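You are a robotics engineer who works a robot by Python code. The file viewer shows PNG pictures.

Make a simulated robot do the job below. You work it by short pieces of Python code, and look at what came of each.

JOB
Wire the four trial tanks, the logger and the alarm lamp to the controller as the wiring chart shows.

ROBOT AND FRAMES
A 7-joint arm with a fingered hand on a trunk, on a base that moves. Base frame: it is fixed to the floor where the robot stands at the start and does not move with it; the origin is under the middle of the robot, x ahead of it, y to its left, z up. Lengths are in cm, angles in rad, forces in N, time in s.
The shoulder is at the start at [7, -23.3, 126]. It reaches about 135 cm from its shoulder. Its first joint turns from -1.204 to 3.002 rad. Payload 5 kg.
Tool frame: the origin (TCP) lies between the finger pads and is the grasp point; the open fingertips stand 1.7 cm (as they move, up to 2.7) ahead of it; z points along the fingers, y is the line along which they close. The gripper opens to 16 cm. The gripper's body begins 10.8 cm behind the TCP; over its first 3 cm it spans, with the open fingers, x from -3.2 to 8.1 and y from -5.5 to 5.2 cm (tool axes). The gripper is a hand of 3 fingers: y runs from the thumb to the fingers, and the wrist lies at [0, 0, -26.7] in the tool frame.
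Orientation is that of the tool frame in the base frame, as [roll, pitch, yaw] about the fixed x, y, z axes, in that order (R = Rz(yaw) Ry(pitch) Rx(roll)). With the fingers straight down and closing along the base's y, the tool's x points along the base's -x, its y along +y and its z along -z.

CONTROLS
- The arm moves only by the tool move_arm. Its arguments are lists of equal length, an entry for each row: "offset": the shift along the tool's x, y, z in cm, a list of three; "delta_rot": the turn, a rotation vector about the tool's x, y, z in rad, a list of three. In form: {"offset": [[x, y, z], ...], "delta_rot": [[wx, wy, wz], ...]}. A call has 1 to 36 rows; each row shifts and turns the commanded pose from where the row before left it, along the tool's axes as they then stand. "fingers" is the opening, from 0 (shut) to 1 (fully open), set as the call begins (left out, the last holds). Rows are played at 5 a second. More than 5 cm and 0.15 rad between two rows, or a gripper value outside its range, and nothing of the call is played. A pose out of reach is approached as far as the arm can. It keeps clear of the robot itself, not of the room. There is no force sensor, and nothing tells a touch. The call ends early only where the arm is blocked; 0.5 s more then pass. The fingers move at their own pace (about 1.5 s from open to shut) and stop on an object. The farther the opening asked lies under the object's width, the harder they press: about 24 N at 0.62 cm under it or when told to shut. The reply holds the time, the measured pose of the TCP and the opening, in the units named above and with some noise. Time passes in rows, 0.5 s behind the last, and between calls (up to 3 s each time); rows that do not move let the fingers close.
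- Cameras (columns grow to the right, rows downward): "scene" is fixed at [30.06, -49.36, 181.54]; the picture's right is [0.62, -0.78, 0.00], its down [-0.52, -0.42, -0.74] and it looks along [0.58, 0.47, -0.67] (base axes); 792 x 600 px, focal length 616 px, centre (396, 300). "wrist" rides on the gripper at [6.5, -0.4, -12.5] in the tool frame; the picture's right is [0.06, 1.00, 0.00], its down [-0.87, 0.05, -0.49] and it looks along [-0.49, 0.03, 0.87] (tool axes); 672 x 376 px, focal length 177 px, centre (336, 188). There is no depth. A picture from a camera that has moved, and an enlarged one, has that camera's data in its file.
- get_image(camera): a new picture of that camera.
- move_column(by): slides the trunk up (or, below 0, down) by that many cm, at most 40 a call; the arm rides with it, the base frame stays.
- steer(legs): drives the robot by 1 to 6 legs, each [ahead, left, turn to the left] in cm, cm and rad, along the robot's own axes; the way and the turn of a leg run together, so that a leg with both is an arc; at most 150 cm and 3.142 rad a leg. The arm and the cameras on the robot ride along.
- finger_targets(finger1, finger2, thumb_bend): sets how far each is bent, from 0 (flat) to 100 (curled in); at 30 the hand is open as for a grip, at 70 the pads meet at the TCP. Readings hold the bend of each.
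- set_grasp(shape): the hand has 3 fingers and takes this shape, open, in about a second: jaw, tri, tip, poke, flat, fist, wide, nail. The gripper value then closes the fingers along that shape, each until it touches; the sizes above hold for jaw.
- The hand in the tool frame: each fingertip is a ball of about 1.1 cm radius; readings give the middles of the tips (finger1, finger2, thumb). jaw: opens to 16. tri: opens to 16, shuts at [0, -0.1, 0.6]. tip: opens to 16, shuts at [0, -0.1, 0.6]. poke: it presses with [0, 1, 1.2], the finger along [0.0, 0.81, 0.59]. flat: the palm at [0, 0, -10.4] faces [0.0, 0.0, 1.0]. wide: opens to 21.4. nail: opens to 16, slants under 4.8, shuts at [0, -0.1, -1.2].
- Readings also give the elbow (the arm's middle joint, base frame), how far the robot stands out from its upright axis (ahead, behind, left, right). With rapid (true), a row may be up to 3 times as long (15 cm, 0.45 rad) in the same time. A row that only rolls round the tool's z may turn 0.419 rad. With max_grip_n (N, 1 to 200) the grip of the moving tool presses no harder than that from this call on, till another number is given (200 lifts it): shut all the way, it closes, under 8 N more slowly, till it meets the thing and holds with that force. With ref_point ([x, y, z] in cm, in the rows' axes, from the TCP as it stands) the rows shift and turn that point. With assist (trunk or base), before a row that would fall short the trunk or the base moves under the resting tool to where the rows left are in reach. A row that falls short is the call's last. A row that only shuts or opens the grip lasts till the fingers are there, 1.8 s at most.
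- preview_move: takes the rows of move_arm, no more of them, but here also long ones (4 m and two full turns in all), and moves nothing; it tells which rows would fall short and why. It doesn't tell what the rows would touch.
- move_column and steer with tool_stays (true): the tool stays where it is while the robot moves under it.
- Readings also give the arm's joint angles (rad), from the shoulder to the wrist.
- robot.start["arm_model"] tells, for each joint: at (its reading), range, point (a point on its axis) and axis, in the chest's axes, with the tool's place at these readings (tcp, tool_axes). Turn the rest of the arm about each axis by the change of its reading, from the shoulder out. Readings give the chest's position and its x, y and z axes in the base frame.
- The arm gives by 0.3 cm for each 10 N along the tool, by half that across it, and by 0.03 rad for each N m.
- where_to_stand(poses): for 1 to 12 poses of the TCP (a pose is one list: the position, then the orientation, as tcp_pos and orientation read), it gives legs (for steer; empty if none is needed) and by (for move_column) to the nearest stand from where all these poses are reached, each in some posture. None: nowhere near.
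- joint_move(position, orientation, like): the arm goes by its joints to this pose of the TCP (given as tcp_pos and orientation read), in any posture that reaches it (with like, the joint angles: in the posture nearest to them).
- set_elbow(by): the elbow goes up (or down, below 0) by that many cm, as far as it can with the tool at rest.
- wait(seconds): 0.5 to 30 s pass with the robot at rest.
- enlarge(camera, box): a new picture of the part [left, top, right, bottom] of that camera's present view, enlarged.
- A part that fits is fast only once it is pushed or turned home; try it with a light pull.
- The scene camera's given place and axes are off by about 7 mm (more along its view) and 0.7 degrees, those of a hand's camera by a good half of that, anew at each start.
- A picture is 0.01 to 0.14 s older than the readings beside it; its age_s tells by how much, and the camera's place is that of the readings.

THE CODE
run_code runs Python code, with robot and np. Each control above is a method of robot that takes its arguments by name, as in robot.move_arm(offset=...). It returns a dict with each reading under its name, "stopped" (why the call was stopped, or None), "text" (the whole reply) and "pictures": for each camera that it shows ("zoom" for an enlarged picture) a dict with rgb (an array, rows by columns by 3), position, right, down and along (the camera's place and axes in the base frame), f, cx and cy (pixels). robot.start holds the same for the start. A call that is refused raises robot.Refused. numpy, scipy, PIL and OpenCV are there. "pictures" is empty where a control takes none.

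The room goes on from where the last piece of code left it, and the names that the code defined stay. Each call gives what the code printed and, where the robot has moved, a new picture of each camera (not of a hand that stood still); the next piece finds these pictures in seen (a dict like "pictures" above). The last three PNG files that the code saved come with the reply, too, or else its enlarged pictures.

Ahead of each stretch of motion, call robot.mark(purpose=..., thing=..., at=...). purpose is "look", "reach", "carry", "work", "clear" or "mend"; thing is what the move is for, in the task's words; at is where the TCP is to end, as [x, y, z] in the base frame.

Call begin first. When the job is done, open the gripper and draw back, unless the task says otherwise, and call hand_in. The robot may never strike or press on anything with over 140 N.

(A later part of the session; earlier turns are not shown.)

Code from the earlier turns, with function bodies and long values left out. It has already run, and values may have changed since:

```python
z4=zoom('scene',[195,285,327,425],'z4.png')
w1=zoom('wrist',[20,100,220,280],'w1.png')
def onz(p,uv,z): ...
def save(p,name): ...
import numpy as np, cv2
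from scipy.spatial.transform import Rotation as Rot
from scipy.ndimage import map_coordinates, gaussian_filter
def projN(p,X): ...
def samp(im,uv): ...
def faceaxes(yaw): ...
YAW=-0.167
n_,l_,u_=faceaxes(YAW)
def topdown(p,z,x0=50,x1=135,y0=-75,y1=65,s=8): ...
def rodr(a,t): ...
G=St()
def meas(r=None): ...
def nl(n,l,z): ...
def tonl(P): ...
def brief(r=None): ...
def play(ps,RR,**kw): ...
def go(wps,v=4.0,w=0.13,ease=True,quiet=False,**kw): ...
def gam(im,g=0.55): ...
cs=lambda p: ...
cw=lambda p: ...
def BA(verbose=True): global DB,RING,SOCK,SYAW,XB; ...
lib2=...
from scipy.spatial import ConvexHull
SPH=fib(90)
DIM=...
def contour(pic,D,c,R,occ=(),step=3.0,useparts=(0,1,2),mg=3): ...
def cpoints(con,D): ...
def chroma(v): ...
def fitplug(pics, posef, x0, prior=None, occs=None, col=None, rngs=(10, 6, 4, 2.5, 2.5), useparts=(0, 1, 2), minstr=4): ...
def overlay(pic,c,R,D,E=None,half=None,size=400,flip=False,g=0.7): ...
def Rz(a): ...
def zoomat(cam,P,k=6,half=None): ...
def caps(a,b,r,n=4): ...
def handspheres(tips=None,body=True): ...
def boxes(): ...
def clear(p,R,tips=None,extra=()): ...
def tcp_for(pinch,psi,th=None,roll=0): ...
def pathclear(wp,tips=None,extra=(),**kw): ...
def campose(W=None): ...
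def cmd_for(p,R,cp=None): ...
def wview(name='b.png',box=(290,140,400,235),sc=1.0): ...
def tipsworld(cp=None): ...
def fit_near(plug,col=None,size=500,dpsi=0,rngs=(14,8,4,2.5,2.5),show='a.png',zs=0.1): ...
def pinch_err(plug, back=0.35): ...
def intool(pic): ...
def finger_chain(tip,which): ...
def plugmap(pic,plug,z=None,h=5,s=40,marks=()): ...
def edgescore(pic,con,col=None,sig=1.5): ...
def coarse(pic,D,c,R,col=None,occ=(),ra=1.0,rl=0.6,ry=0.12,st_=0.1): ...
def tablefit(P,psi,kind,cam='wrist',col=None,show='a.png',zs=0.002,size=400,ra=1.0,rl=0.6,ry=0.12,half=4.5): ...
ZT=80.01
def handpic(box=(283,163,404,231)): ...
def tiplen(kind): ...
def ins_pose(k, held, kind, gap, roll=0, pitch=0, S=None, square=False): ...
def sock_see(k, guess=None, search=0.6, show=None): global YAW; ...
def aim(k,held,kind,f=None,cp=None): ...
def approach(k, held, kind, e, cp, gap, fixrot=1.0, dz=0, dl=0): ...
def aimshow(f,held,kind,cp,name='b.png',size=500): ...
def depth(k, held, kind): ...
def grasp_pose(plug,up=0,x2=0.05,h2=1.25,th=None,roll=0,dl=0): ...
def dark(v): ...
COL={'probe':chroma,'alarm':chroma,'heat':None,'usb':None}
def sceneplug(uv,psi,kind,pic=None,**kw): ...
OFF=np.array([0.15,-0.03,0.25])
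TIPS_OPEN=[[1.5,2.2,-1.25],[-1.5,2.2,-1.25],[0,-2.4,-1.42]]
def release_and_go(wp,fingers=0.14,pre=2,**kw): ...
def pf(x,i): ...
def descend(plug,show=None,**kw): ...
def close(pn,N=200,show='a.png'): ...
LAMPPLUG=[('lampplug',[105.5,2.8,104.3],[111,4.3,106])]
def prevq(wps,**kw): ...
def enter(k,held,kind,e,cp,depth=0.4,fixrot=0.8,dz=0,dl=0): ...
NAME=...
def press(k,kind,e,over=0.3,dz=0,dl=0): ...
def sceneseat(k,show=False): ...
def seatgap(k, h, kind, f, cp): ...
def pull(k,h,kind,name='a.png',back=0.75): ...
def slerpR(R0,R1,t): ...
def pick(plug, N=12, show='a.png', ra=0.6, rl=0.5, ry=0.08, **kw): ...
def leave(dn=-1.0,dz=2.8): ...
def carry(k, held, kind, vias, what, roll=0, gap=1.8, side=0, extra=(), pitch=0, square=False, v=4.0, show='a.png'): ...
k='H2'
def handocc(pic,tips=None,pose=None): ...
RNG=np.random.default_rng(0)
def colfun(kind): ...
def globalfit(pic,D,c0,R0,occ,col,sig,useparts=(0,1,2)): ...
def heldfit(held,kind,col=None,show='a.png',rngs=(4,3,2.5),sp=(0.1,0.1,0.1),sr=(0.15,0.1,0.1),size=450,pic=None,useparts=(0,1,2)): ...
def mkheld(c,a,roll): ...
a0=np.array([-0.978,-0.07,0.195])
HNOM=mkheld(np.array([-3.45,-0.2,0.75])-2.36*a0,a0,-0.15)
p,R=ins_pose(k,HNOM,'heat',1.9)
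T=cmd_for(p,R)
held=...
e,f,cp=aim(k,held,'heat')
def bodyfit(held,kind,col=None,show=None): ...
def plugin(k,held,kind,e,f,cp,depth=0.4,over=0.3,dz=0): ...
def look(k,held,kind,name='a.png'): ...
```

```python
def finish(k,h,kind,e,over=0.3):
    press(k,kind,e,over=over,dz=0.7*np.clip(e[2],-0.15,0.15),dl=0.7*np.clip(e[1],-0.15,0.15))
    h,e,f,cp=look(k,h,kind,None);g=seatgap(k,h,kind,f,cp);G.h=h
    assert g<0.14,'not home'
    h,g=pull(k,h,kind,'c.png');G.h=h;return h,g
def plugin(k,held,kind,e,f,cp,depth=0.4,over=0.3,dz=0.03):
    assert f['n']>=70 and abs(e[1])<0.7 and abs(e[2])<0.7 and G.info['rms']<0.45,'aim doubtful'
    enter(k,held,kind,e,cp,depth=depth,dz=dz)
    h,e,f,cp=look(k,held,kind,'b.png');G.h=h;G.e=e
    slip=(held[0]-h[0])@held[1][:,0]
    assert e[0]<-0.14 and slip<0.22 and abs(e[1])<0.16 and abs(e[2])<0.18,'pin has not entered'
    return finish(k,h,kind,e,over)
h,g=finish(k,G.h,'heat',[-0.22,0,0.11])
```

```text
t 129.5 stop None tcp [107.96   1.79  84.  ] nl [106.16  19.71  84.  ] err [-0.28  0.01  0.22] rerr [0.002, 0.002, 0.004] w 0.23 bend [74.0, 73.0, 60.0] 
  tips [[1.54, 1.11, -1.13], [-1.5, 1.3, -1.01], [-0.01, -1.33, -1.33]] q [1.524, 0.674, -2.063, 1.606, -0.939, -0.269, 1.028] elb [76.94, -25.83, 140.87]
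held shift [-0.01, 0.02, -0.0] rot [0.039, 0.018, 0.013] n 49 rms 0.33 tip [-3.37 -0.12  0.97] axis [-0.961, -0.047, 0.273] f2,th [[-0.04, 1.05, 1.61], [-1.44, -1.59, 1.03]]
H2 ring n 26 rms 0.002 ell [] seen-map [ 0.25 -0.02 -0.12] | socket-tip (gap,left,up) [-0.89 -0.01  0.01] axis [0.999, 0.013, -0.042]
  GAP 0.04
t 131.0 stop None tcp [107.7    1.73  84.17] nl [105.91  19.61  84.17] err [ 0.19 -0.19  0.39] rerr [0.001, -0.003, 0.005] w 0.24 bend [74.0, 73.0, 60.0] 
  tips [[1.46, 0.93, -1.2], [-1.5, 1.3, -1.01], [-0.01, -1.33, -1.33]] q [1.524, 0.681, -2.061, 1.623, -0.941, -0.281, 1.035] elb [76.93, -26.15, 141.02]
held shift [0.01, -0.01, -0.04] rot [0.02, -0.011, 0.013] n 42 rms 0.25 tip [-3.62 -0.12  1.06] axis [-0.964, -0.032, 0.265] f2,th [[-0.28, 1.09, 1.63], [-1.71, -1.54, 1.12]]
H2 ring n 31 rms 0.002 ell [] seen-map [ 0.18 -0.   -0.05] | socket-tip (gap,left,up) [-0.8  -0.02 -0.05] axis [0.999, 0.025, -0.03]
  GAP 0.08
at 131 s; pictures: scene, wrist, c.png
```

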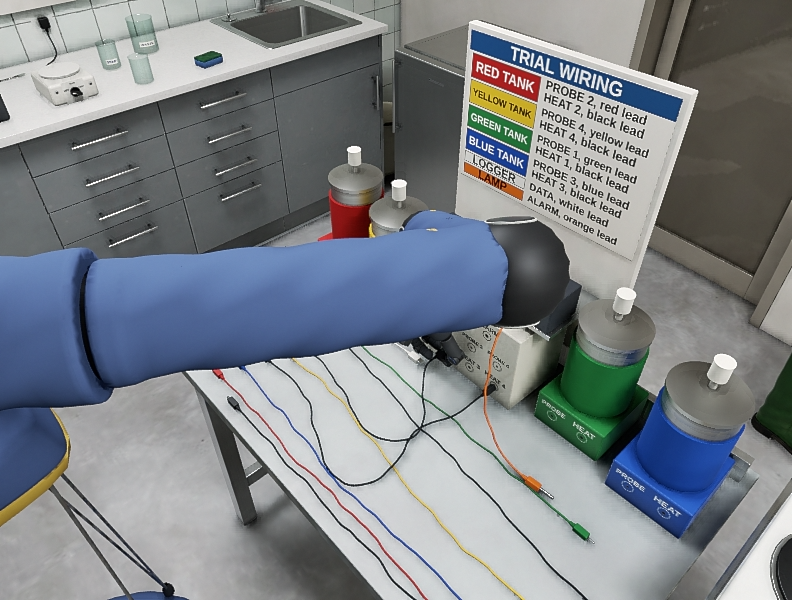

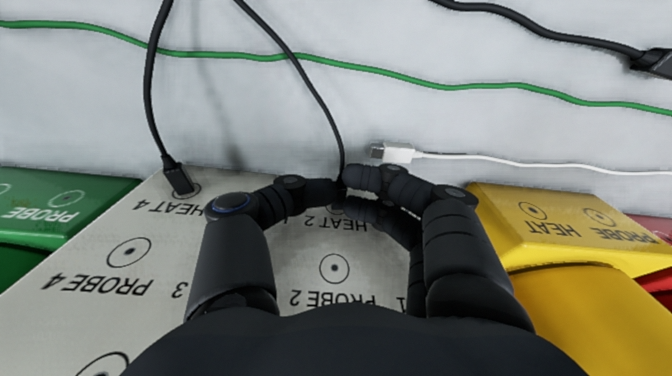

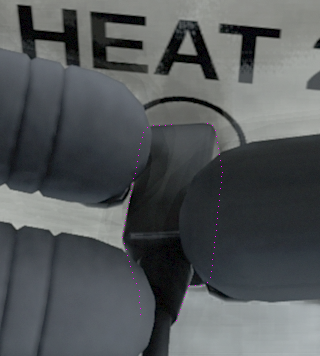

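```python
def guess(pic,uv,psi,kind): return dict(c=onz(cs(pic),uv,ZT+0.6),psi=psi,kind=kind)
def reach(plug,vias,what,extra=(),fingers=0.14,first=None,**kw):
    p,R=grasp_pose(plug,up=3.0,**kw)
    wp=[first or leave()]+[(nl(*x[:3]),slerpR(G.R,R,x[3])) for x in vias]+[(p+nl(0,0,3.5),slerpR(G.R,R,0.95),3.5),(p-OFF,R,2.0)]
    pc=pathclear(wp,TIPS_OPEN,extra=extra);print('path',pc,'grasp',clear(*grasp_pose(plug,**kw),TIPS_OPEN));assert pc[0]>0.2
    assert prevq(wp)
    robot.mark(purpose='reach',thing=what,at=list(grasp_pose(plug,**kw)[0]))
    return release_and_go(wp,fingers=fingers)
def seats(ks,name='b.png'): save(np.hstack([sceneseat(k) for k in ks]),name)
plug=guess(z4,(739,233),YAW+np.pi/2-0.08,'heat');print(tonl(plug['c']))
plug=tablefit(plug['c'],plug['psi'],'heat',zs=0.1,ry=0.2,half=3.5,show=None)
reach(plug,[(99,26,90,0.35)],'black lead for HEAT 1, left plug')
seats(['H4','H2'])
held=pick(plug)
```

```text
[95.21 40.5  80.61]
plug [100.779, 25.001, 1.306, 80.663] nl [95.22 41.41 80.66] n 44 rms 0.49 sdz 0.10
path (0.81, 'C', [-1.5, 2.2, -1.2]) grasp (3.49, 'Y', [0.0, -6.4, -5.0])
t 136.3 stop None tcp [100.22  23.91  83.52] nl [94.85 40.24 83.52] err [-0.1  -0.14  0.27] rerr [0.0, 0.002, 0.004] w 2.09 bend [70.0, 70.0, 55.0] 
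  tips [[1.56, 2.1, -1.1], [-1.47, 2.19, -1.19], [0.02, -2.32, -1.33]] q [1.574, 0.426, -2.171, 1.655, -0.799, -0.031, -0.241] elb [83.5, -13.98, 143.75]
H4 gap 0.02 roll -0.59 pitch -0.009 yaw 0.022 n 66 rms 0.28
H2 gap 0.03 roll -0.17 pitch -0.013 yaw 0.032 n 66 rms 0.29
plug [100.571, 24.387, 1.299, 80.134] nl [95.12 40.77 80.13] n 162 rms 0.50 sdz 0.04
Traceback (most recent call last):
  File "code73", line 15, in <module>
    held=pick(plug)
  File "code67", line 6, in pick
    assert abs(p2['c'][2]-80.6)<0.3 and np.linalg.norm(p2['c']-plug['c'])<1.0,'fit doubtful'
           ^^^^^^^^^^^^^^^^^^^^^^^^^^^^^^^^^^^^^^^^^^^^^^^^^^^^^^^^^^^^^^^^^^
AssertionError: fit doubtful
at 136 s; pictures: scene, wrist, b.png
```

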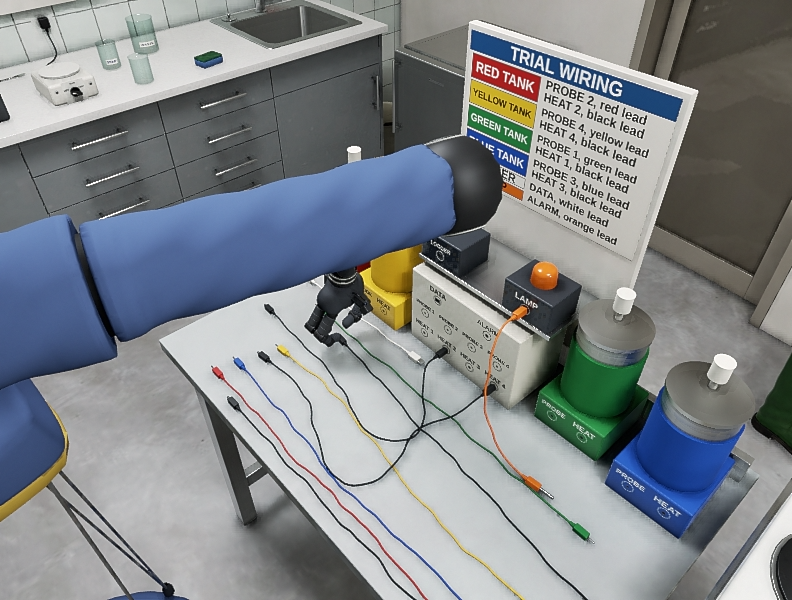

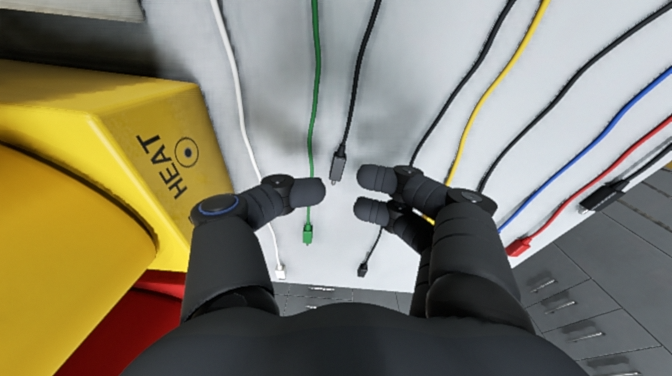

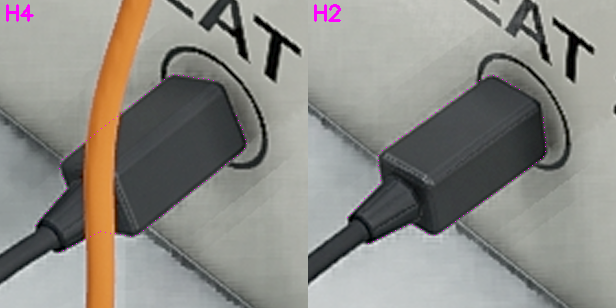

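```python
def pick(plug,N=12,show='a.png',ra=1.3,rl=0.8,ry=0.12,**kw):
    p2=tablefit(plug['c'],plug['psi'],plug['kind'],col=COL[plug['kind']],zs=0.12,ra=ra,rl=rl,ry=ry,half=3.8,show=show)
    assert abs(p2['c'][2]-80.6)<0.3 and np.linalg.norm(p2['c']-plug['c'])<1.6,'fit doubtful'
    pn=descend(p2,**kw);G.pn=pn
    T=(tipsworld()-pn['c'])@Rz(pn['psi'])
    assert -0.3<T[1][0]<0.3 and 0.95<T[1][2]<1.55 and abs(T[1][1]+T[2][1])<0.9,'stance doubtful'
    return close(pn,N,show)
held=pick(plug)
```

```text
plug [100.552, 24.024, 1.306, 80.603] nl [95.16 40.4  80.6 ] n 144 rms 0.36 sdz 0.03
fit [100.662, 24.284, 1.297, 80.057] 139 0.62 [0.005, 0.04, 0.002, 0.04]
tips in plug frame [[-3.46, 1.78, 0.99], [-0.53, 2.32, 1.58], [-1.35, -2.36, 1.6]]
Traceback (most recent call last):
  File "code74", line 9, in <module>
    held=pick(plug)
  File "code74", line 7, in pick
    assert -0.3<T[1][0]<0.3 and 0.95<T[1][2]<1.55 and abs(T[1][1]+T[2][1])<0.9,'stance doubtful'
           ^^^^^^^^^^^^^^^^^^^^^^^^^^^^^^^^^^^^^^^^^^^^^^^^^^^^^^^^^^^^^^^^^^^
AssertionError: stance doubtful
at 138 s; pictures: scene, wrist, a.png
```

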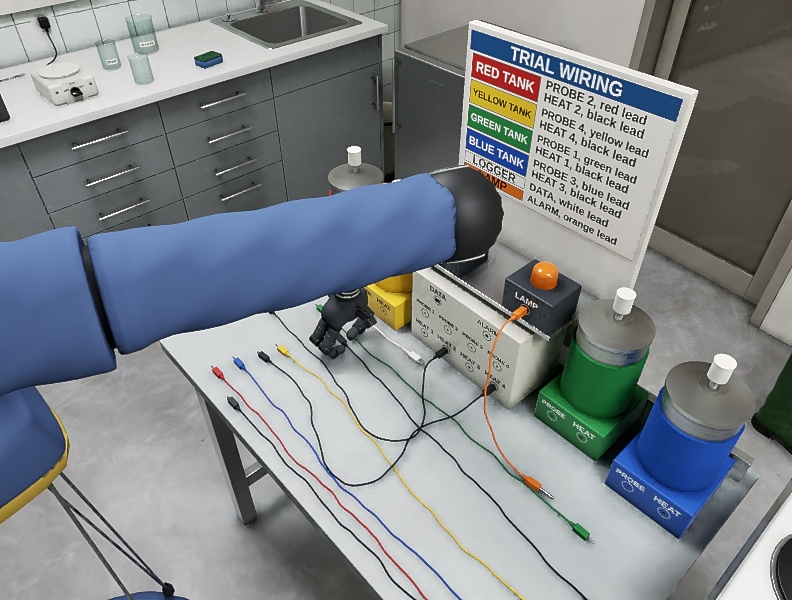

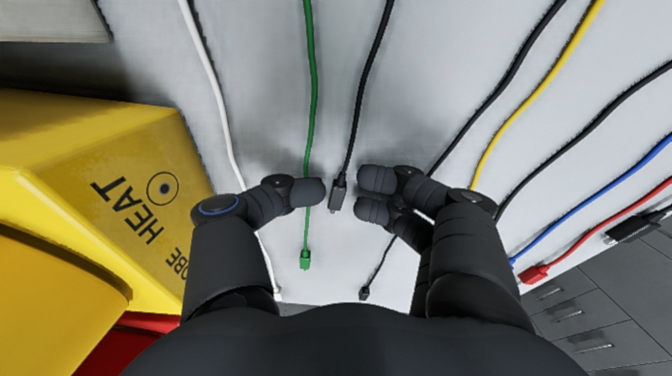

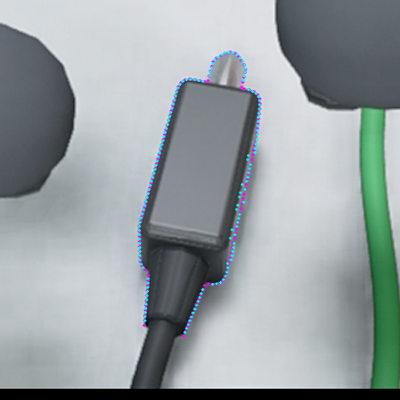

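```python
COL['heat']=dark
def fit_near(plug,col=None,size=450,show='a.png',zs=0.12,**kw):
    cp=campose();pic=zoomat('wrist',plug['c'],half=3.2);occ=handocc(pic,pose=cp);D=DIM[plug['kind']];col=colfun(plug['kind'])
    c0=plug['c'];R0=Rz(plug['psi'])
    mu=globalfit(pic,D,c0,R0,occ,col,[0.2,0.2,0.1,0.002,0.002,0.02])
    pf=lambda x,i:(np.r_[x[:2],x[3]],Rz(x[2]),D);c=c0+R0@mu[:3];x0=np.r_[c[:2],plug['psi']+mu[5],c[2]]
    x,info=fitplug([pic],pf,x0,occs=[occ],col=col,prior=lambda x:[(x[3]-80.58)/zs],rngs=(3,2.5,2.5))
    c,Rp,_=pf(x,0);print('fit',x.round(3).tolist(),info['n'],'%.2f'%info['rms'],'tips',((tipsworld(cp)-c)@Rp).round(2).tolist())
    if show: save(overlay(pic,c,Rp,D,E=info['E'][0],size=size,flip=True,half=150),show)
    return dict(plug,c=c,psi=x[2])
pn=fit_near(dict(plug,c=np.array([100.55,24.02,80.6]),psi=1.306))
```

```text
fit [100.638, 23.88, 1.306, 80.443] 125 0.30 tips [[-3.05, 1.89, 0.6], [-0.12, 2.41, 1.19], [-0.97, -2.27, 1.21]]
at 138 s; pictures: a.png
```

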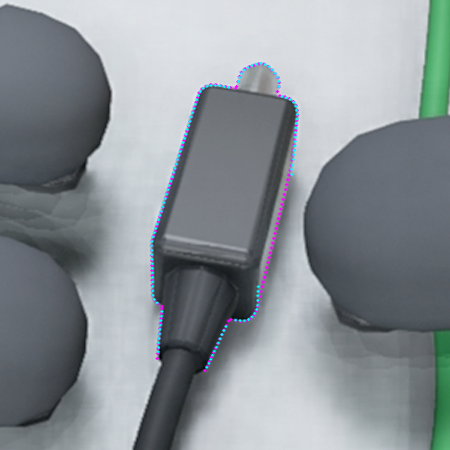

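```python
held=close(pn,12,None)
k='H1'
held,e,f,cp=carry(k,held,'heat',[(95,34,88,0.45)],'black lead')
```

```text
t 139.3 bend [74.0, 73.0, 60.0] tips [[1.48, 1.21, -1.14], [-1.59, 1.27, -1.2], [0.01, -1.49, -1.33]] w 0.47
held shift [0.09, 0.16, -0.07] rot [-0.08, -0.01, 0.048] n 81 rms 0.36 tip [-3.47 -0.24  0.48] axis [-0.983, -0.089, 0.16] f2,th [[0.11, 1.24, 1.42], [-1.24, -1.64, 1.14]]
home (-0.05, 'C', [-1.6, 1.3, -1.2])
path (1.78, 'Y', [-1.6, 6.1, -4.7])
t 145.7 stop None tcp [106.12   9.36  83.99] nl [103.09  26.87  83.99] err [-0.08  0.09  0.36] rerr [-0.002, -0.003, 0.008] w 0.42 bend [74.0, 73.0, 60.0] 
  tips [[1.49, 1.04, -1.25], [-1.59, 1.27, -1.2], [0.01, -1.49, -1.33]] q [1.461, 0.583, -1.962, 1.585, -1.059, -0.257, 1.068] elb [79.34, -21.34, 138.92]
held shift [-0.04, -0.02, -0.06] rot [-0.154, 0.027, 0.046] n 71 rms 0.36 tip [-3.41 -0.15  0.61] axis [-0.98, -0.047, 0.193] f2,th [[0.16, 1.01, 1.66], [-1.3, -1.73, 0.91]]
H1 ring n 90 rms 0.001 ell [-0.001, 0.0] seen-map [ 0.06 -0.16 -0.06] | socket-tip (gap,left,up) [ 2.14 -0.23 -0.  ] axis [0.998, 0.047, -0.032]
at 146 s; pictures: scene, wrist, a.png
```

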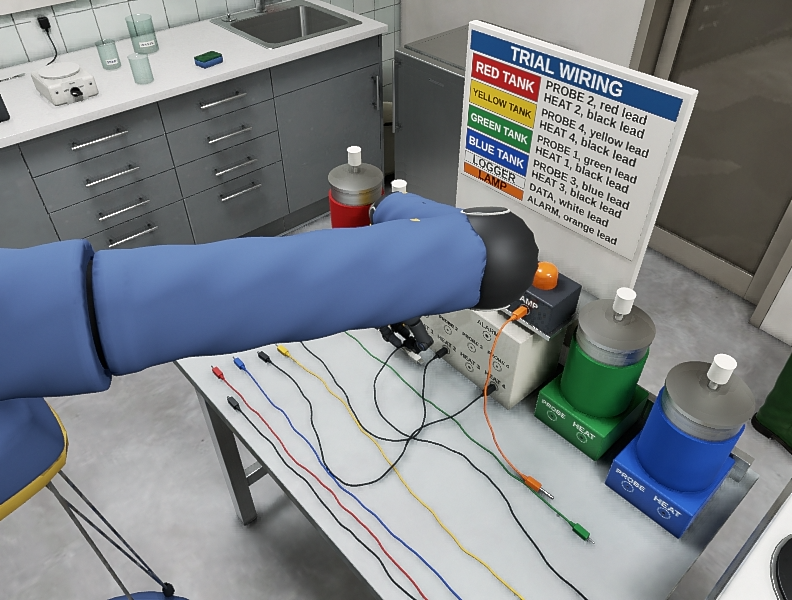

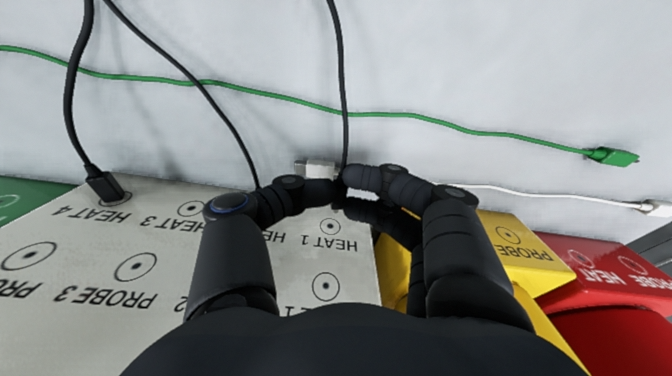

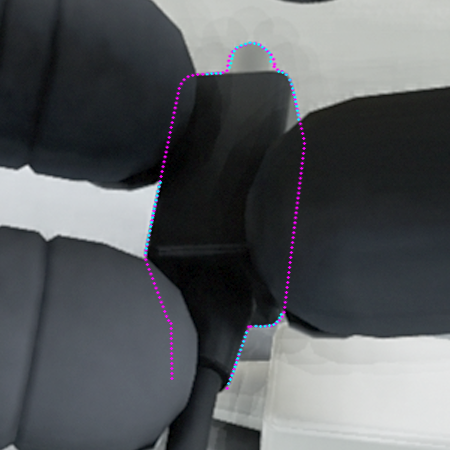

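```python
def clearall(p,R,tips=None,extra=(),lim=2.0):
    S=handspheres(tips);X=S[:,:3]@R.T+p;X=np.c_[X@n_,X@l_,X[:,2]];out={}
    for nm,lo,hi in boxes()+list(extra):
        d=np.linalg.norm(np.maximum(np.maximum(np.array(lo)-X,X-np.array(hi)),0),axis=1)-S[:,3]
        if d.min()<lim: out[nm]=(round(float(d.min()),2),S[d.argmin(),:3].round(1).tolist())
    return out
cl=clearall(*ins_pose(k,held,'heat',-0.96),TIPS_OPEN);print(cl)
assert cl.get('Y',(9,))[0]>0.3
h,g=plugin(k,held,'heat',e,f,cp)
```

```text
{'Y': (-0.48, [-1.5, 6.6, -4.7]), 'C': (0.04, [-1.5, 2.2, -1.2])}
Traceback (most recent call last):
  File "code77", line 9, in <module>
    assert cl.get('Y',(9,))[0]>0.3
           ^^^^^^^^^^^^^^^^^^^^^^^
AssertionError
at 146 s; pictures: none, as the robot has not moved
```

```python
print(clearall(*ins_pose(k,held,'heat',-0.96,roll=np.radians(12)),TIPS_OPEN))
n,l,u=faceaxes(SYAW[k]);T=approach(k,held,'heat',e,cp,1.7,fixrot=0.8)
tip=T[1]@(held[0]+held[1][:,0]*tiplen('heat'));Rr=rodr(n,np.radians(12))
r=go([(T[0]+tip-Rr@tip,Rr@T[1])],w=0.08)
held=heldfit(held,'heat',sp=(0.05,0.05,0.05),sr=(0.05,0.03,0.03));e,f,cp=aim(k,held,'heat')
h,g=plugin(k,held,'heat',e,f,cp)
```

```text
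{'Y': (1.16, [-1.5, 6.6, -4.7]), 'C': (0.04, [-1.5, 2.2, -1.2])}
t 147.2 stop None tcp [106.47   9.2   83.77] nl [103.46  26.77  83.77] err [-0.14  0.1   0.24] rerr [-0.002, -0.002, 0.007] w 0.42 bend [74.0, 73.0, 60.0] 
  tips [[1.49, 1.04, -1.25], [-1.59, 1.27, -1.2], [0.01, -1.49, -1.33]] q [1.405, 0.707, -1.911, 1.627, -0.86, -0.225, 0.995] elb [75.2, -27.36, 137.74]
held shift [0.0, 0.0, -0.01] rot [0.0, -0.002, 0.0] n 72 rms 0.33 tip [-3.41 -0.15  0.62] axis [-0.98, -0.047, 0.192] f2,th [[0.16, 1.0, 1.67], [-1.3, -1.73, 0.92]]
H1 ring n 90 rms 0.001 ell [-0.001, -0.0] seen-map [-0.05 -0.11 -0.07] | socket-tip (gap,left,up) [1.72 0.06 0.06] axis [1.0, 0.012, -0.003]
t 148.9 stop None tcp [108.65   8.75  83.94] nl [105.68  26.69  83.94] err [-0.06 -0.07  0.33] rerr [0.001, -0.0, 0.011] w 0.41 bend [74.0, 73.0, 60.0] 
  tips [[1.49, 1.04, -1.25], [-1.59, 1.27, -1.2], [0.01, -1.49, -1.33]] q [1.403, 0.691, -1.899, 1.574, -0.864, -0.197, 0.977] elb [75.62, -26.52, 137.55]
held shift [-0.06, 0.03, -0.01] rot [0.044, 0.048, 0.028] n 48 rms 0.33 tip [-3.32 -0.08  0.74] axis [-0.97, -0.028, 0.243] f2,th [[0.17, 1.04, 1.64], [-1.34, -1.68, 0.94]]
H1 ring n 39 rms 0.002 ell [] seen-map [ 0.06 -0.05  0.05] | socket-tip (gap,left,up) [-0.29 -0.04  0.09] axis [0.998, 0.035, -0.052]
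t 150.6 stop None tcp [109.27   8.67  83.94] nl [106.31  26.71  83.94] err [-0.38  0.05  0.26] rerr [0.001, 0.002, 0.011] w 0.24 bend [74.0, 73.0, 60.0] 
  tips [[1.45, 1.08, -1.06], [-1.5, 1.46, -1.14], [0.04, -1.37, -1.27]] q [1.403, 0.684, -1.895, 1.553, -0.866, -0.187, 0.967] elb [76.31, -25.98, 137.09]
held shift [-0.02, 0.03, -0.0] rot [-0.002, 0.008, -0.003] n 49 rms 0.27 tip [-3.3  -0.06  0.76] axis [-0.968, -0.031, 0.25] f2,th [[0.1, 1.21, 1.6], [-1.34, -1.59, 0.89]]
H1 ring n 27 rms 0.003 ell [] seen-map [ 0.46  0.08 -0.2 ] | socket-tip (gap,left,up) [-0.73  0.03 -0.1 ] axis [0.998, 0.031, -0.059]
  GAP 0.07
t 151.9 stop None tcp [109.19   8.75  83.93] nl [106.22  26.78  83.93] err [ 0.28 -0.    0.25] rerr [0.0, 0.0, 0.007] w 0.23 bend [74.0, 73.0, 60.0] 
  tips [[1.45, 1.08, -1.06], [-1.5, 1.18, -1.09], [-0.02, -1.56, -1.18]] q [1.403, 0.689, -1.894, 1.566, -0.866, -0.195, 0.974] elb [76.14, -26.56, 137.56]
held shift [-0.14, -0.05, -0.05] rot [0.012, -0.004, -0.006] n 49 rms 0.33 tip [-3.4  -0.13  0.81] axis [-0.969, -0.037, 0.245] f2,th [[0.0, 1.01, 1.54], [-1.35, -1.71, 0.86]]
H1 ring n 29 rms 0.004 ell [] seen-map [ 0.15 -0.11 -0.16] | socket-tip (gap,left,up) [-0.79  0.   -0.06] axis [0.998, 0.023, -0.055]
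  GAP 0.06
at 152 s; pictures: scene, wrist, a.png, b.png, c.png
```

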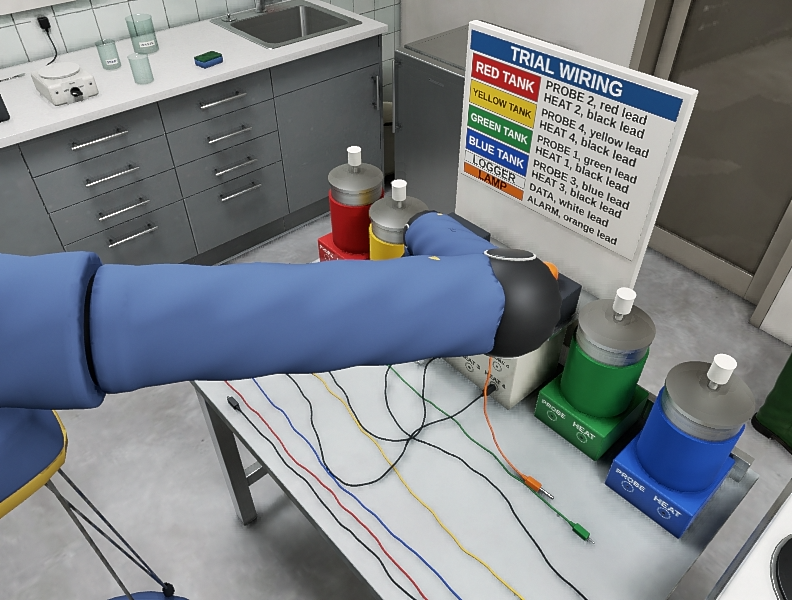

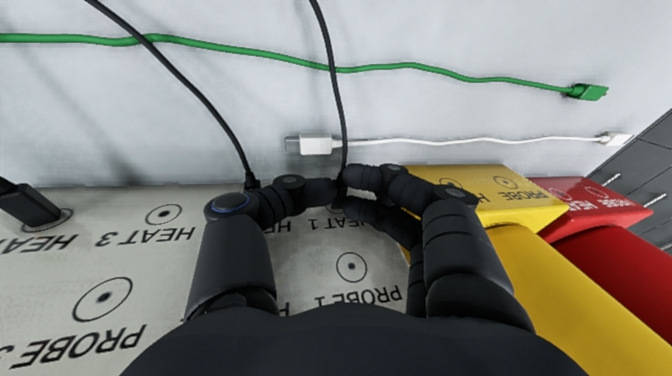

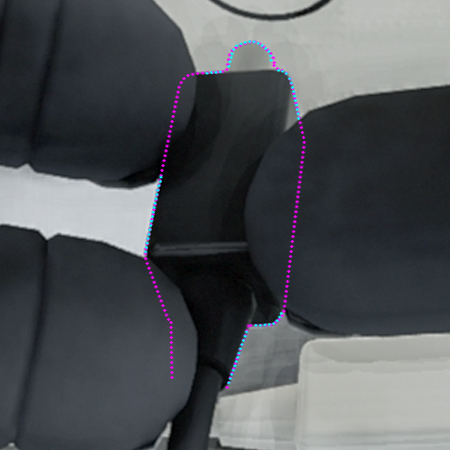

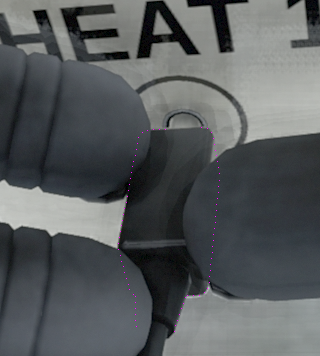

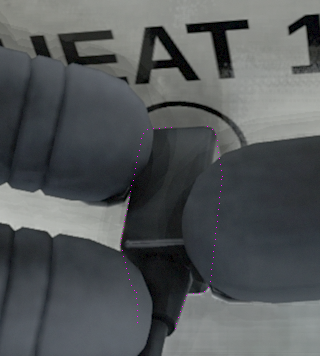

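```python
plug=sceneplug((275,503),YAW+np.pi/2,'heat',pic=z4,ry=0.2,show=None)
reach(plug,[(95,29,92,0.3)],'black lead for HEAT 3, left plug')
seats(['H1'])
p2=tablefit(plug['c'],plug['psi'],'heat',col=dark,zs=0.12,ra=0.6,rl=0.5,ry=0.08,half=3.8,show=None)
save(plugmap(zoomat('wrist',p2['c'],half=7),p2),'a.png')
```

```text
plug [72.786, 29.021, 1.416, 80.61] nl [66.95 40.72 80.61] n 75 rms 0.17 sdz 0.00
path (0.33, 'C', [-1.5, 2.2, -1.2]) grasp (31.62, 'Y', [0.0, -6.4, -5.0])
t 157.2 stop None tcp [72.37 27.72 83.6 ] nl [66.76 39.36 83.6 ] err [-0.06 -0.32  0.4 ] rerr [-0.001, 0.002, 0.004] w 2.03 bend [70.0, 70.0, 55.0] 
  tips [[1.51, 2.17, -1.15], [-1.6, 2.19, -1.21], [-0.04, -2.31, -1.24]] q [1.433, 0.466, -2.114, 2.166, -0.929, -0.464, -0.007] elb [82.15, -15.77, 136.93]
H1 gap 0.00 roll 0.00 pitch 0.000 yaw -0.000 n 65 rms 0.55
plug [72.666, 28.955, 1.418, 80.598] nl [66.84 40.63 80.6 ] n 135 rms 0.30 sdz 0.04
at 157 s; pictures: scene, wrist, b.png, a.png
```

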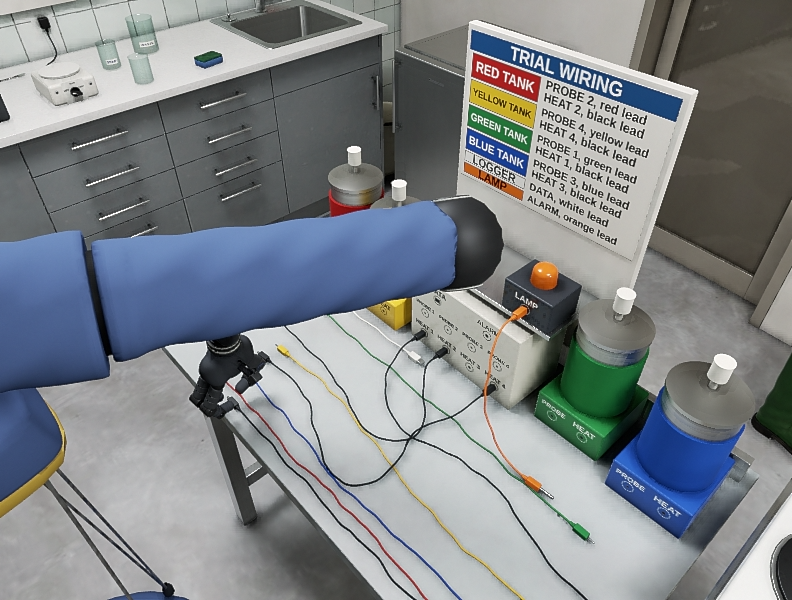

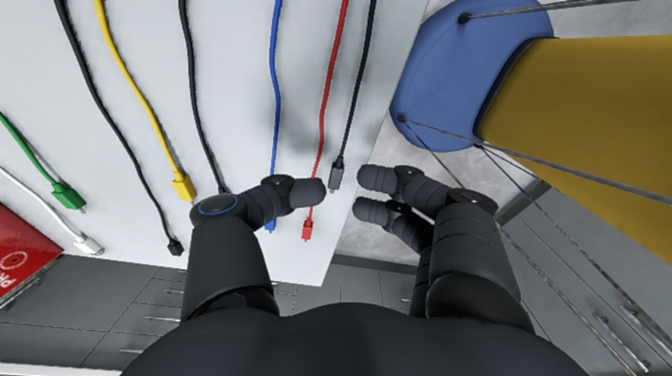

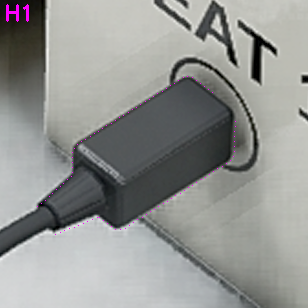

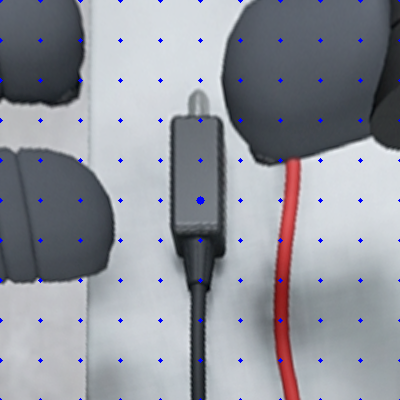

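```python
lib2=lib2.replace("s=least_squares(res,x,x_scale='jac',max_nfev=20);x=s.x","s=least_squares(lambda d:res(x+d),np.zeros(len(x)),max_nfev=25);x=x+s.x")
_DIM=DIM;exec(lib2[lib2.index('def fitplug'):lib2.index('def overlay')]);DIM=_DIM
sceneseat('H1')
def grip(p2,N=12,show=None,**kw):
    pn=descend(p2,**kw);G.pn=pn
    T=(tipsworld()-pn['c'])@Rz(pn['psi'])
    assert -0.3<T[1][0]<0.3 and 0.95<T[1][2]<1.55 and abs(T[1][1]+T[2][1])<0.9,'stance doubtful'
    return close(pn,N,show)
held=grip(p2)
k='H3'
held,e,f,cp=carry(k,held,'heat',[(68,32,91,0.25),(78,17,92,0.8),(93,13.5,89.5,1)],'black lead',extra=LAMPPLUG)
```

```text
H1 gap 0.02 roll 0.03 pitch 0.018 yaw -0.000 n 65 rms 0.20
fit [72.801, 29.01, 1.417, 80.569] 138 0.31 tips [[-2.99, 2.02, 0.59], [0.03, 2.47, 1.19], [-0.88, -2.2, 1.05]]
t 160.7 bend [74.0, 73.0, 59.0] tips [[1.49, 1.19, -1.25], [-1.55, 1.29, -1.17], [-0.01, -1.57, -1.27]] w 0.49
held shift [0.07, 0.17, -0.07] rot [-0.024, -0.005, 0.034] n 87 rms 0.46 tip [-3.42 -0.31  0.43] axis [-0.98, -0.103, 0.17] f2,th [[0.09, 1.37, 1.26], [-1.14, -1.63, 1.09]]
home (0.14, 'C', [-1.6, 1.3, -1.2])
path (3.06, 'C', [-1.6, 1.3, -1.2])
t 166.1 stop None tcp [103.94  -4.61  83.87] nl [103.26  12.73  83.87] err [ 0.18 -0.12  0.32] rerr [-0.002, -0.003, 0.007] w 0.44 bend [74.0, 73.0, 59.0] 
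  tips [[1.49, 1.06, -1.2], [-1.52, 1.33, -1.08], [0.06, -1.51, -1.3]] q [1.531, 0.78, -2.08, 1.649, -0.946, -0.223, 0.911] elb [73.32, -30.44, 141.83]
held shift [-0.02, -0.01, -0.17] rot [-0.231, 0.043, 0.051] n 70 rms 0.31 tip [-3.35 -0.21  0.71] axis [-0.974, -0.058, 0.218] f2,th [[0.1, 1.07, 1.63], [-1.33, -1.75, 0.84]]
H3 ring n 90 rms 0.001 ell [-0.001, 0.0] seen-map [ 0.11 -0.03 -0.05] | socket-tip (gap,left,up) [ 1.87 -0.12  0.21] axis [0.998, 0.051, -0.047]
at 166 s; pictures: scene, wrist, a.png
```

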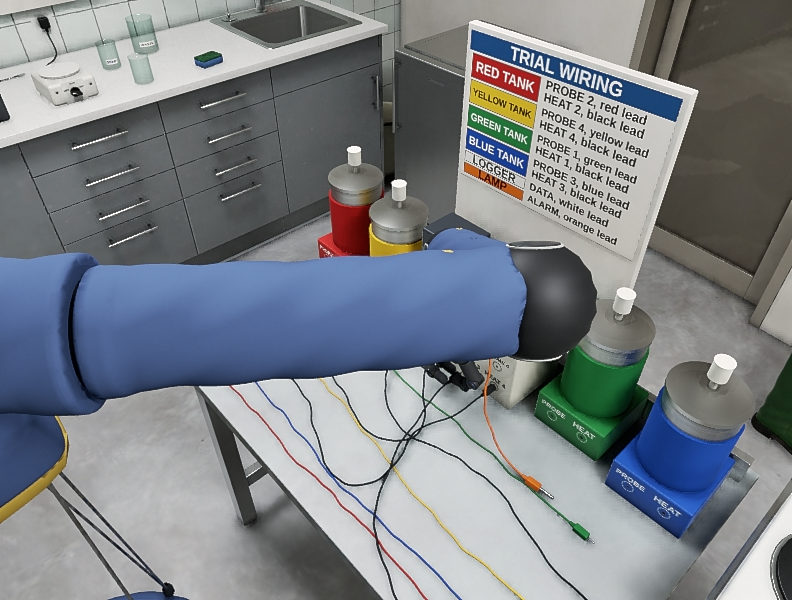

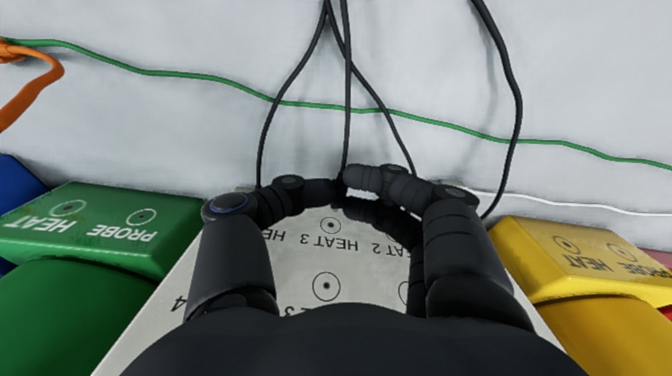

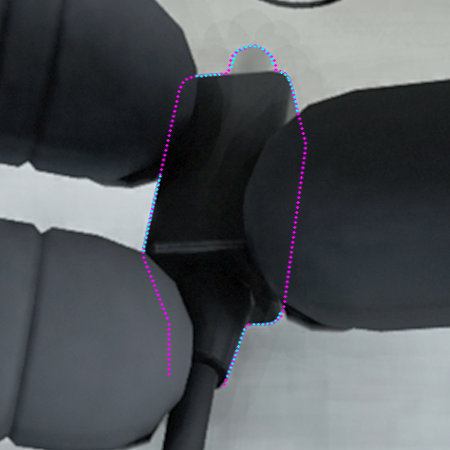

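```python
h,g=plugin(k,held,'heat',e,f,cp,depth=0.3)
assert g<0.14
P=onz(cw(w1),(198,161),80.6)
plug=dict(c=nl(80.6,-29.9,80.61),psi=YAW-np.pi/2-0.03,kind='probe')
W=robot.get_image(camera='wrist')['pictures']['wrist']
reach(plug,[(93,10,94,0.2),(83,-16,92,0.8)],'yellow lead, right plug',extra=LAMPPLUG)
save(topdown(cw(robot.get_image(camera='wrist')['pictures']['wrist']),80.3,x0=55,x1=100,y0=-60,y1=-20,s=11),'a.png')
```

```text
t 167.7 stop None tcp [105.81  -4.91  83.98] nl [105.15  12.75  83.98] err [-0.08 -0.05  0.32] rerr [-0.002, 0.004, 0.004] w 0.42 bend [74.0, 73.0, 59.0] 
  tips [[1.49, 1.06, -1.2], [-1.52, 1.33, -1.08], [0.06, -1.51, -1.3]] q [1.522, 0.768, -2.068, 1.618, -0.941, -0.243, 0.939] elb [73.59, -29.93, 141.54]
held shift [-0.05, 0.01, -0.02] rot [0.031, 0.045, 0.02] n 52 rms 0.24 tip [-3.27 -0.18  0.82] axis [-0.963, -0.048, 0.265] f2,th [[0.1, 1.11, 1.62], [-1.35, -1.71, 0.85]]
H3 ring n 41 rms 0.002 ell [] seen-map [ 0.09 -0.07  0.11] | socket-tip (gap,left,up) [-0.1  -0.01  0.1 ] axis [0.998, 0.015, -0.066]
Traceback (most recent call last):
  File "code81", line 2, in <module>
    h,g=plugin(k,held,'heat',e,f,cp,depth=0.3)
        ~~~~~~^^^^^^^^^^^^^^^^^^^^^^^^^^^^^^^^
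  File "code72", line 12, in plugin
    assert e[0]<-0.14 and slip<0.22 and abs(e[1])<0.16 and abs(e[2])<0.18,'pin has not entered'
           ^^^^^^^^^^^^^^^^^^^^^^^^^^^^^^^^^^^^^^^^^^^^^^^^^^^^^^^^^^^^^^
AssertionError: pin has not entered
at 168 s; pictures: scene, wrist, b.png
```

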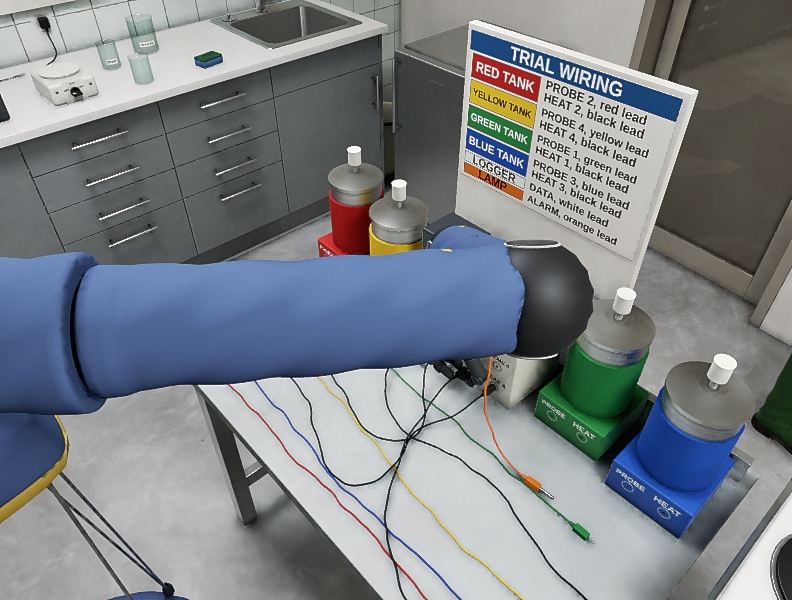

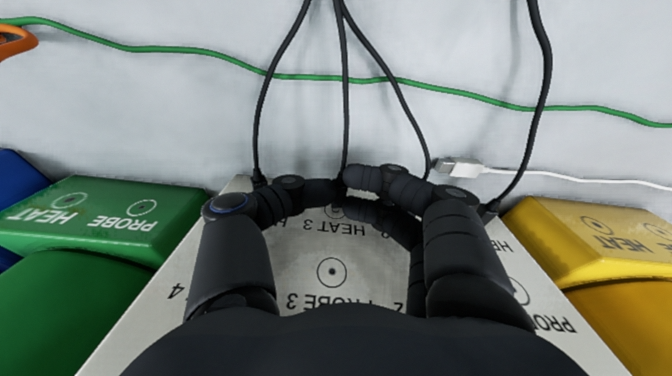

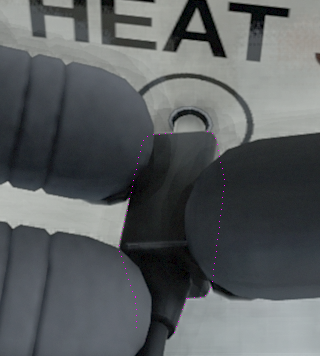

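```python
def bodyfit(held,kind,col=None,show=None):
    return heldfit(held,kind,show=show,sp=(0.25,0.05,0.012),sr=(0.06,0.005,0.02),useparts=(0,2))
h,e,f,cp=look(k,held,'heat',None)
h,g=finish(k,h,'heat',e)
assert g<0.14
plug=dict(c=nl(80.6,-29.9,80.61),psi=YAW-np.pi/2-0.03,kind='probe')
reach(plug,[(93,10,94,0.2),(83,-16,92,0.8)],'yellow lead, right plug',extra=LAMPPLUG)
def topview(name='a.png',**kw): save(topdown(cw(robot.get_image(camera='wrist')['pictures']['wrist']),80.3,**kw),name)
topview(x0=55,x1=100,y0=-60,y1=-20,s=11)
```

```text
held shift [-0.03, 0.01, -0.03] rot [-0.019, 0.017, 0.006] n 54 rms 0.41 tip [-3.3  -0.21  0.78] axis [-0.97, -0.056, 0.236] f2,th [[0.11, 1.03, 1.69], [-1.32, -1.77, 0.81]]
H3 ring n 41 rms 0.002 ell [] seen-map [ 0.09 -0.07  0.11] | socket-tip (gap,left,up) [-0.12  0.01  0.05] axis [0.999, 0.007, -0.036]
t 169.4 stop None tcp [106.76  -5.14  84.04] nl [106.13  12.68  84.04] err [-0.25 -0.09  0.34] rerr [-0.004, 0.004, 0.002] w 0.23 bend [74.0, 73.0, 60.0] 
  tips [[1.49, 1.06, -1.2], [-1.52, 1.33, -1.08], [0.06, -1.51, -1.3]] q [1.518, 0.759, -2.063, 1.592, -0.942, -0.23, 0.927] elb [74.04, -29.77, 141.2]
held shift [0.01, 0.05, -0.01] rot [0.063, 0.007, 0.009] n 54 rms 0.39 tip [-3.3  -0.14  0.82] axis [-0.968, -0.049, 0.245] f2,th [[0.1, 1.08, 1.64], [-1.34, -1.75, 0.93]]
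H3 ring n 26 rms 0.003 ell [] seen-map [ 0.04 -0.05 -0.12] | socket-tip (gap,left,up) [-0.92 -0.01  0.03] axis [0.999, 0.013, -0.044]
  GAP 0.03
t 170.9 stop None tcp [106.41  -4.92  83.86] nl [105.75  12.84  83.86] err [0.13 0.   0.16] rerr [-0.002, 0.002, 0.002] w 0.18 bend [74.0, 73.0, 60.0] 
  tips [[1.48, 1.05, -1.18], [-1.55, 1.31, -1.05], [0.06, -1.51, -1.3]] q [1.518, 0.766, -2.061, 1.607, -0.944, -0.241, 0.934] elb [74.13, -29.82, 141.41]
held shift [-0.01, -0.07, -0.0] rot [0.049, -0.005, -0.001] n 55 rms 0.39 tip [-3.53 -0.22  0.86] axis [-0.97, -0.049, 0.239] f2,th [[-0.09, 1.21, 1.56], [-1.58, -1.64, 1.02]]
H3 ring n 32 rms 0.003 ell [] seen-map [ 0.25 -0.02 -0.01] | socket-tip (gap,left,up) [-0.79 -0.03  0.  ] axis [0.999, 0.015, -0.034]
  GAP 0.14
path (0.68, 'C', [-1.5, 2.2, -1.2]) grasp (15.54, 'counter', [-1.5, 2.2, -1.2])
t 177.1 stop None tcp [ 74.91 -42.17  83.58] nl [ 80.88 -29.13  83.58] err [ 0.31 -0.32  0.38] rerr [0.002, 0.006, 0.006] w 2.03 bend [70.0, 70.0, 55.0] 
  tips [[1.48, 2.08, -1.1], [-1.52, 2.15, -1.06], [-0.05, -2.29, -1.2]] q [1.506, 1.417, -2.091, 1.78, -1.093, -0.279, 1.969] elb [42.95, -48.35, 143.11]
at 177 s; pictures: scene, wrist, c.png, a.png
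```

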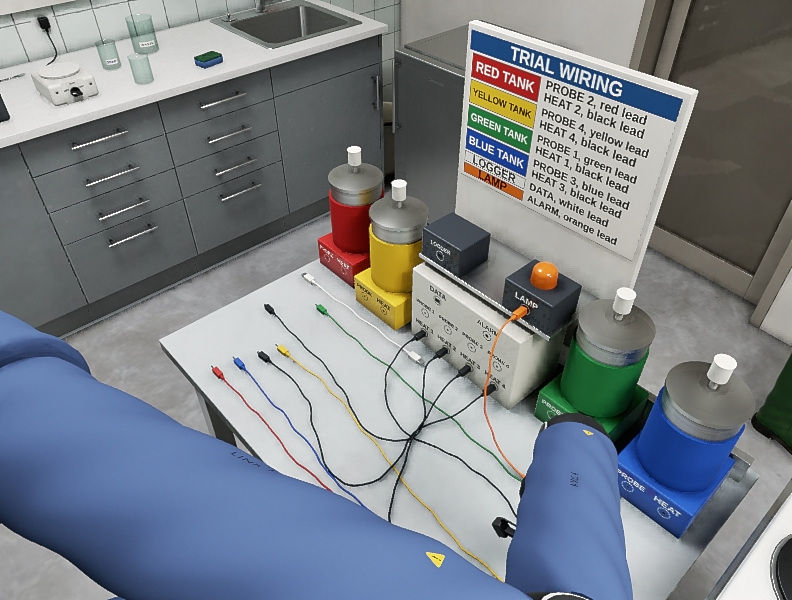

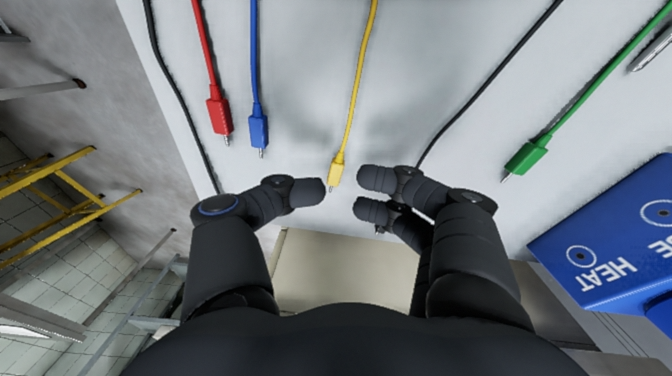

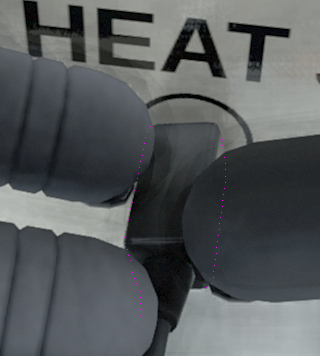

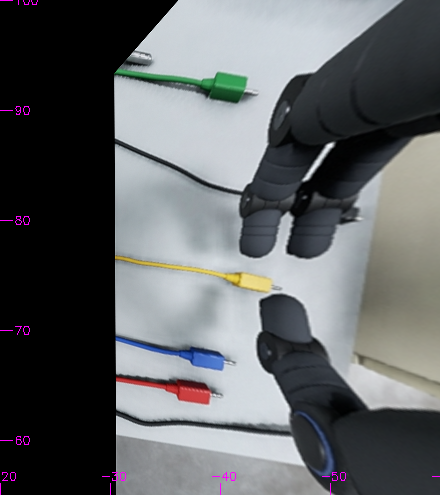

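```python
seats(['H1','H2','H3','H4'])
p2=tablefit(plug['c'],plug['psi'],'probe',col=chroma,zs=0.12,ra=1.0,rl=0.8,ry=0.16,half=3.5,show=None)
def dims(p2,keys,sg,col):
    kind=p2['kind'];pic=p2['pics'][0];occ=handocc(pic,pose=campose());d0=np.array([DIM[kind][k] for k in keys])
    def pf(x,i):
        D=dict(DIM[kind]);D.update(zip(keys,x[4:]));return x[:3],Rz(x[3]),D
    x,info=fitplug([pic],pf,np.r_[p2['c'],p2['psi'],d0],prior=lambda x:np.r_[(x[2]-80.58)/0.15,(x[4:]-d0)/sg],occs=[occ],col=col,rngs=(6,4,3,2.5,2.5))
    print(x[:4].round(3).tolist(),dict(zip(keys,x[4:].round(3).tolist())),info['rms'])
    save(overlay(pic,*pf(x,0),E=info['E'][0],size=450,flip=True),'a.png');return x
x=dims(p2,['W','H','pl','pr','ch','tr'],np.array([0.02,0.02,0.1,0.05,0.1,0.1]),chroma)
```

```text
H1 gap 0.02 roll 0.03 pitch 0.017 yaw 0.001 n 65 rms 0.18
H2 gap 0.03 roll -0.17 pitch -0.012 yaw 0.031 n 66 rms 0.27
H3 gap 0.08 roll -0.20 pitch -0.023 yaw 0.022 n 68 rms 0.25
H4 gap 0.02 roll -0.59 pitch -0.007 yaw 0.019 n 67 rms 0.25
plug [74.384, -42.688, -1.795, 80.492] nl [ 80.44 -29.73  80.49] n 135 rms 0.31 sdz 0.03
[74.387, -42.67, 80.517, -1.795] {'W': 1.269, 'H': 1.285, 'pl': 1.382, 'pr': 0.167, 'ch': 0.19, 'tr': 0.091} 0.45711429076536186
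at 177 s; pictures: b.png, a.png
```

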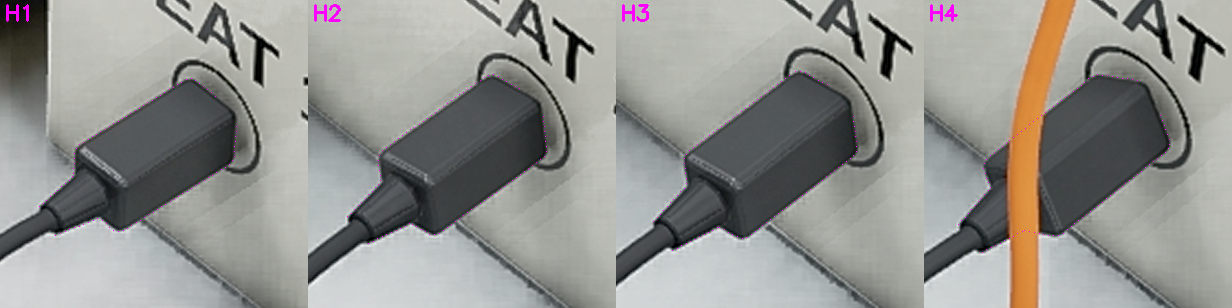

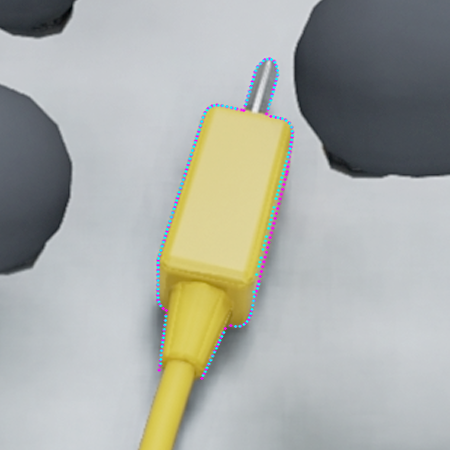

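```python
DIM['probe'].update(pl=1.39,pr=0.17,ch=0.19,tr=0.09)
def pull(k,h,kind,name='c.png',back=0.62):
    n=faceaxes(SYAW[k])[0];robot.mark(purpose='work',thing='light pull on the plug in '+NAME[k],at=list(G.p-back*n))
    play([G.p-n*back*t for t in(0.2,0.45,0.45,0.45,0.72,1)],[G.R]*6,max_grip_n=2.5);brief()
    h,e,f,cp=look(k,(h[0]+0.15*h[1][:,0],h[1]),kind,name);return h,seatgap(k,h,kind,f,cp)
def settle(held):
    return held[0]+held[1]@np.array([-0.02,0,-0.13]),held[1]@Rot.from_rotvec([-0.19,0.04,0.045]).as_matrix()
held=settle(grip(p2))
k='P4'
held,e,f,cp=carry(k,held,'probe',[(81,-20,95,0.15),(84,3,96,0.7),(95,11.5,93,1)],'yellow lead',roll=-22,side=2.5,extra=LAMPPLUG)
```

```text
fit [74.413, -42.67, -1.795, 80.562] 161 0.31 tips [[-2.93, 1.82, 0.57], [-0.0, 2.3, 1.05], [-0.86, -2.3, 1.0]]
t 179.6 bend [73.0, 73.0, 59.0] tips [[1.55, 1.25, -1.06], [-1.46, 1.33, -1.21], [-0.01, -1.59, -1.34]] w 0.6
held shift [-0.05, 0.07, 0.09] rot [-0.065, 0.005, 0.026] n 104 rms 0.29 tip [-3.73 -0.34  0.36] axis [-0.977, -0.11, 0.181] f2,th [[0.11, 1.33, 1.2], [-1.01, -1.72, 0.92]]
home (0.2, 'C', [-1.5, 1.3, -1.2])
path (3.54, 'C', [-1.5, 1.3, -1.2])
t 185.3 stop None tcp [102.21 -11.38  89.9 ] nl [102.68   5.77  89.9 ] err [-0.02  0.02  0.38] rerr [0.001, 0.001, 0.001] w 0.38 bend [74.0, 73.0, 87.0] 
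  tips [[1.45, 1.08, -1.2], [-1.46, 1.33, -1.21], [0.0, -1.33, -1.47]] q [1.686, 0.654, -2.262, 1.707, -1.223, -0.342, 1.131] elb [77.53, -25.23, 148.49]
held shift [-0.01, 0.01, -0.01] rot [-0.189, -0.038, -0.058] n 80 rms 0.34 tip [-3.68 -0.35  0.48] axis [-0.979, -0.114, 0.171] f2,th [[0.14, 0.73, 1.74], [-1.03, -1.83, 0.57]]
P4 ring n 90 rms 0.001 ell [0.004, -0.0] seen-map [ 0.13 -0.06  0.  ] | socket-tip (gap,left,up) [ 2.09 -0.11 -0.34] axis [0.998, -0.016, 0.069]
at 185 s; pictures: scene, wrist, a.png
```

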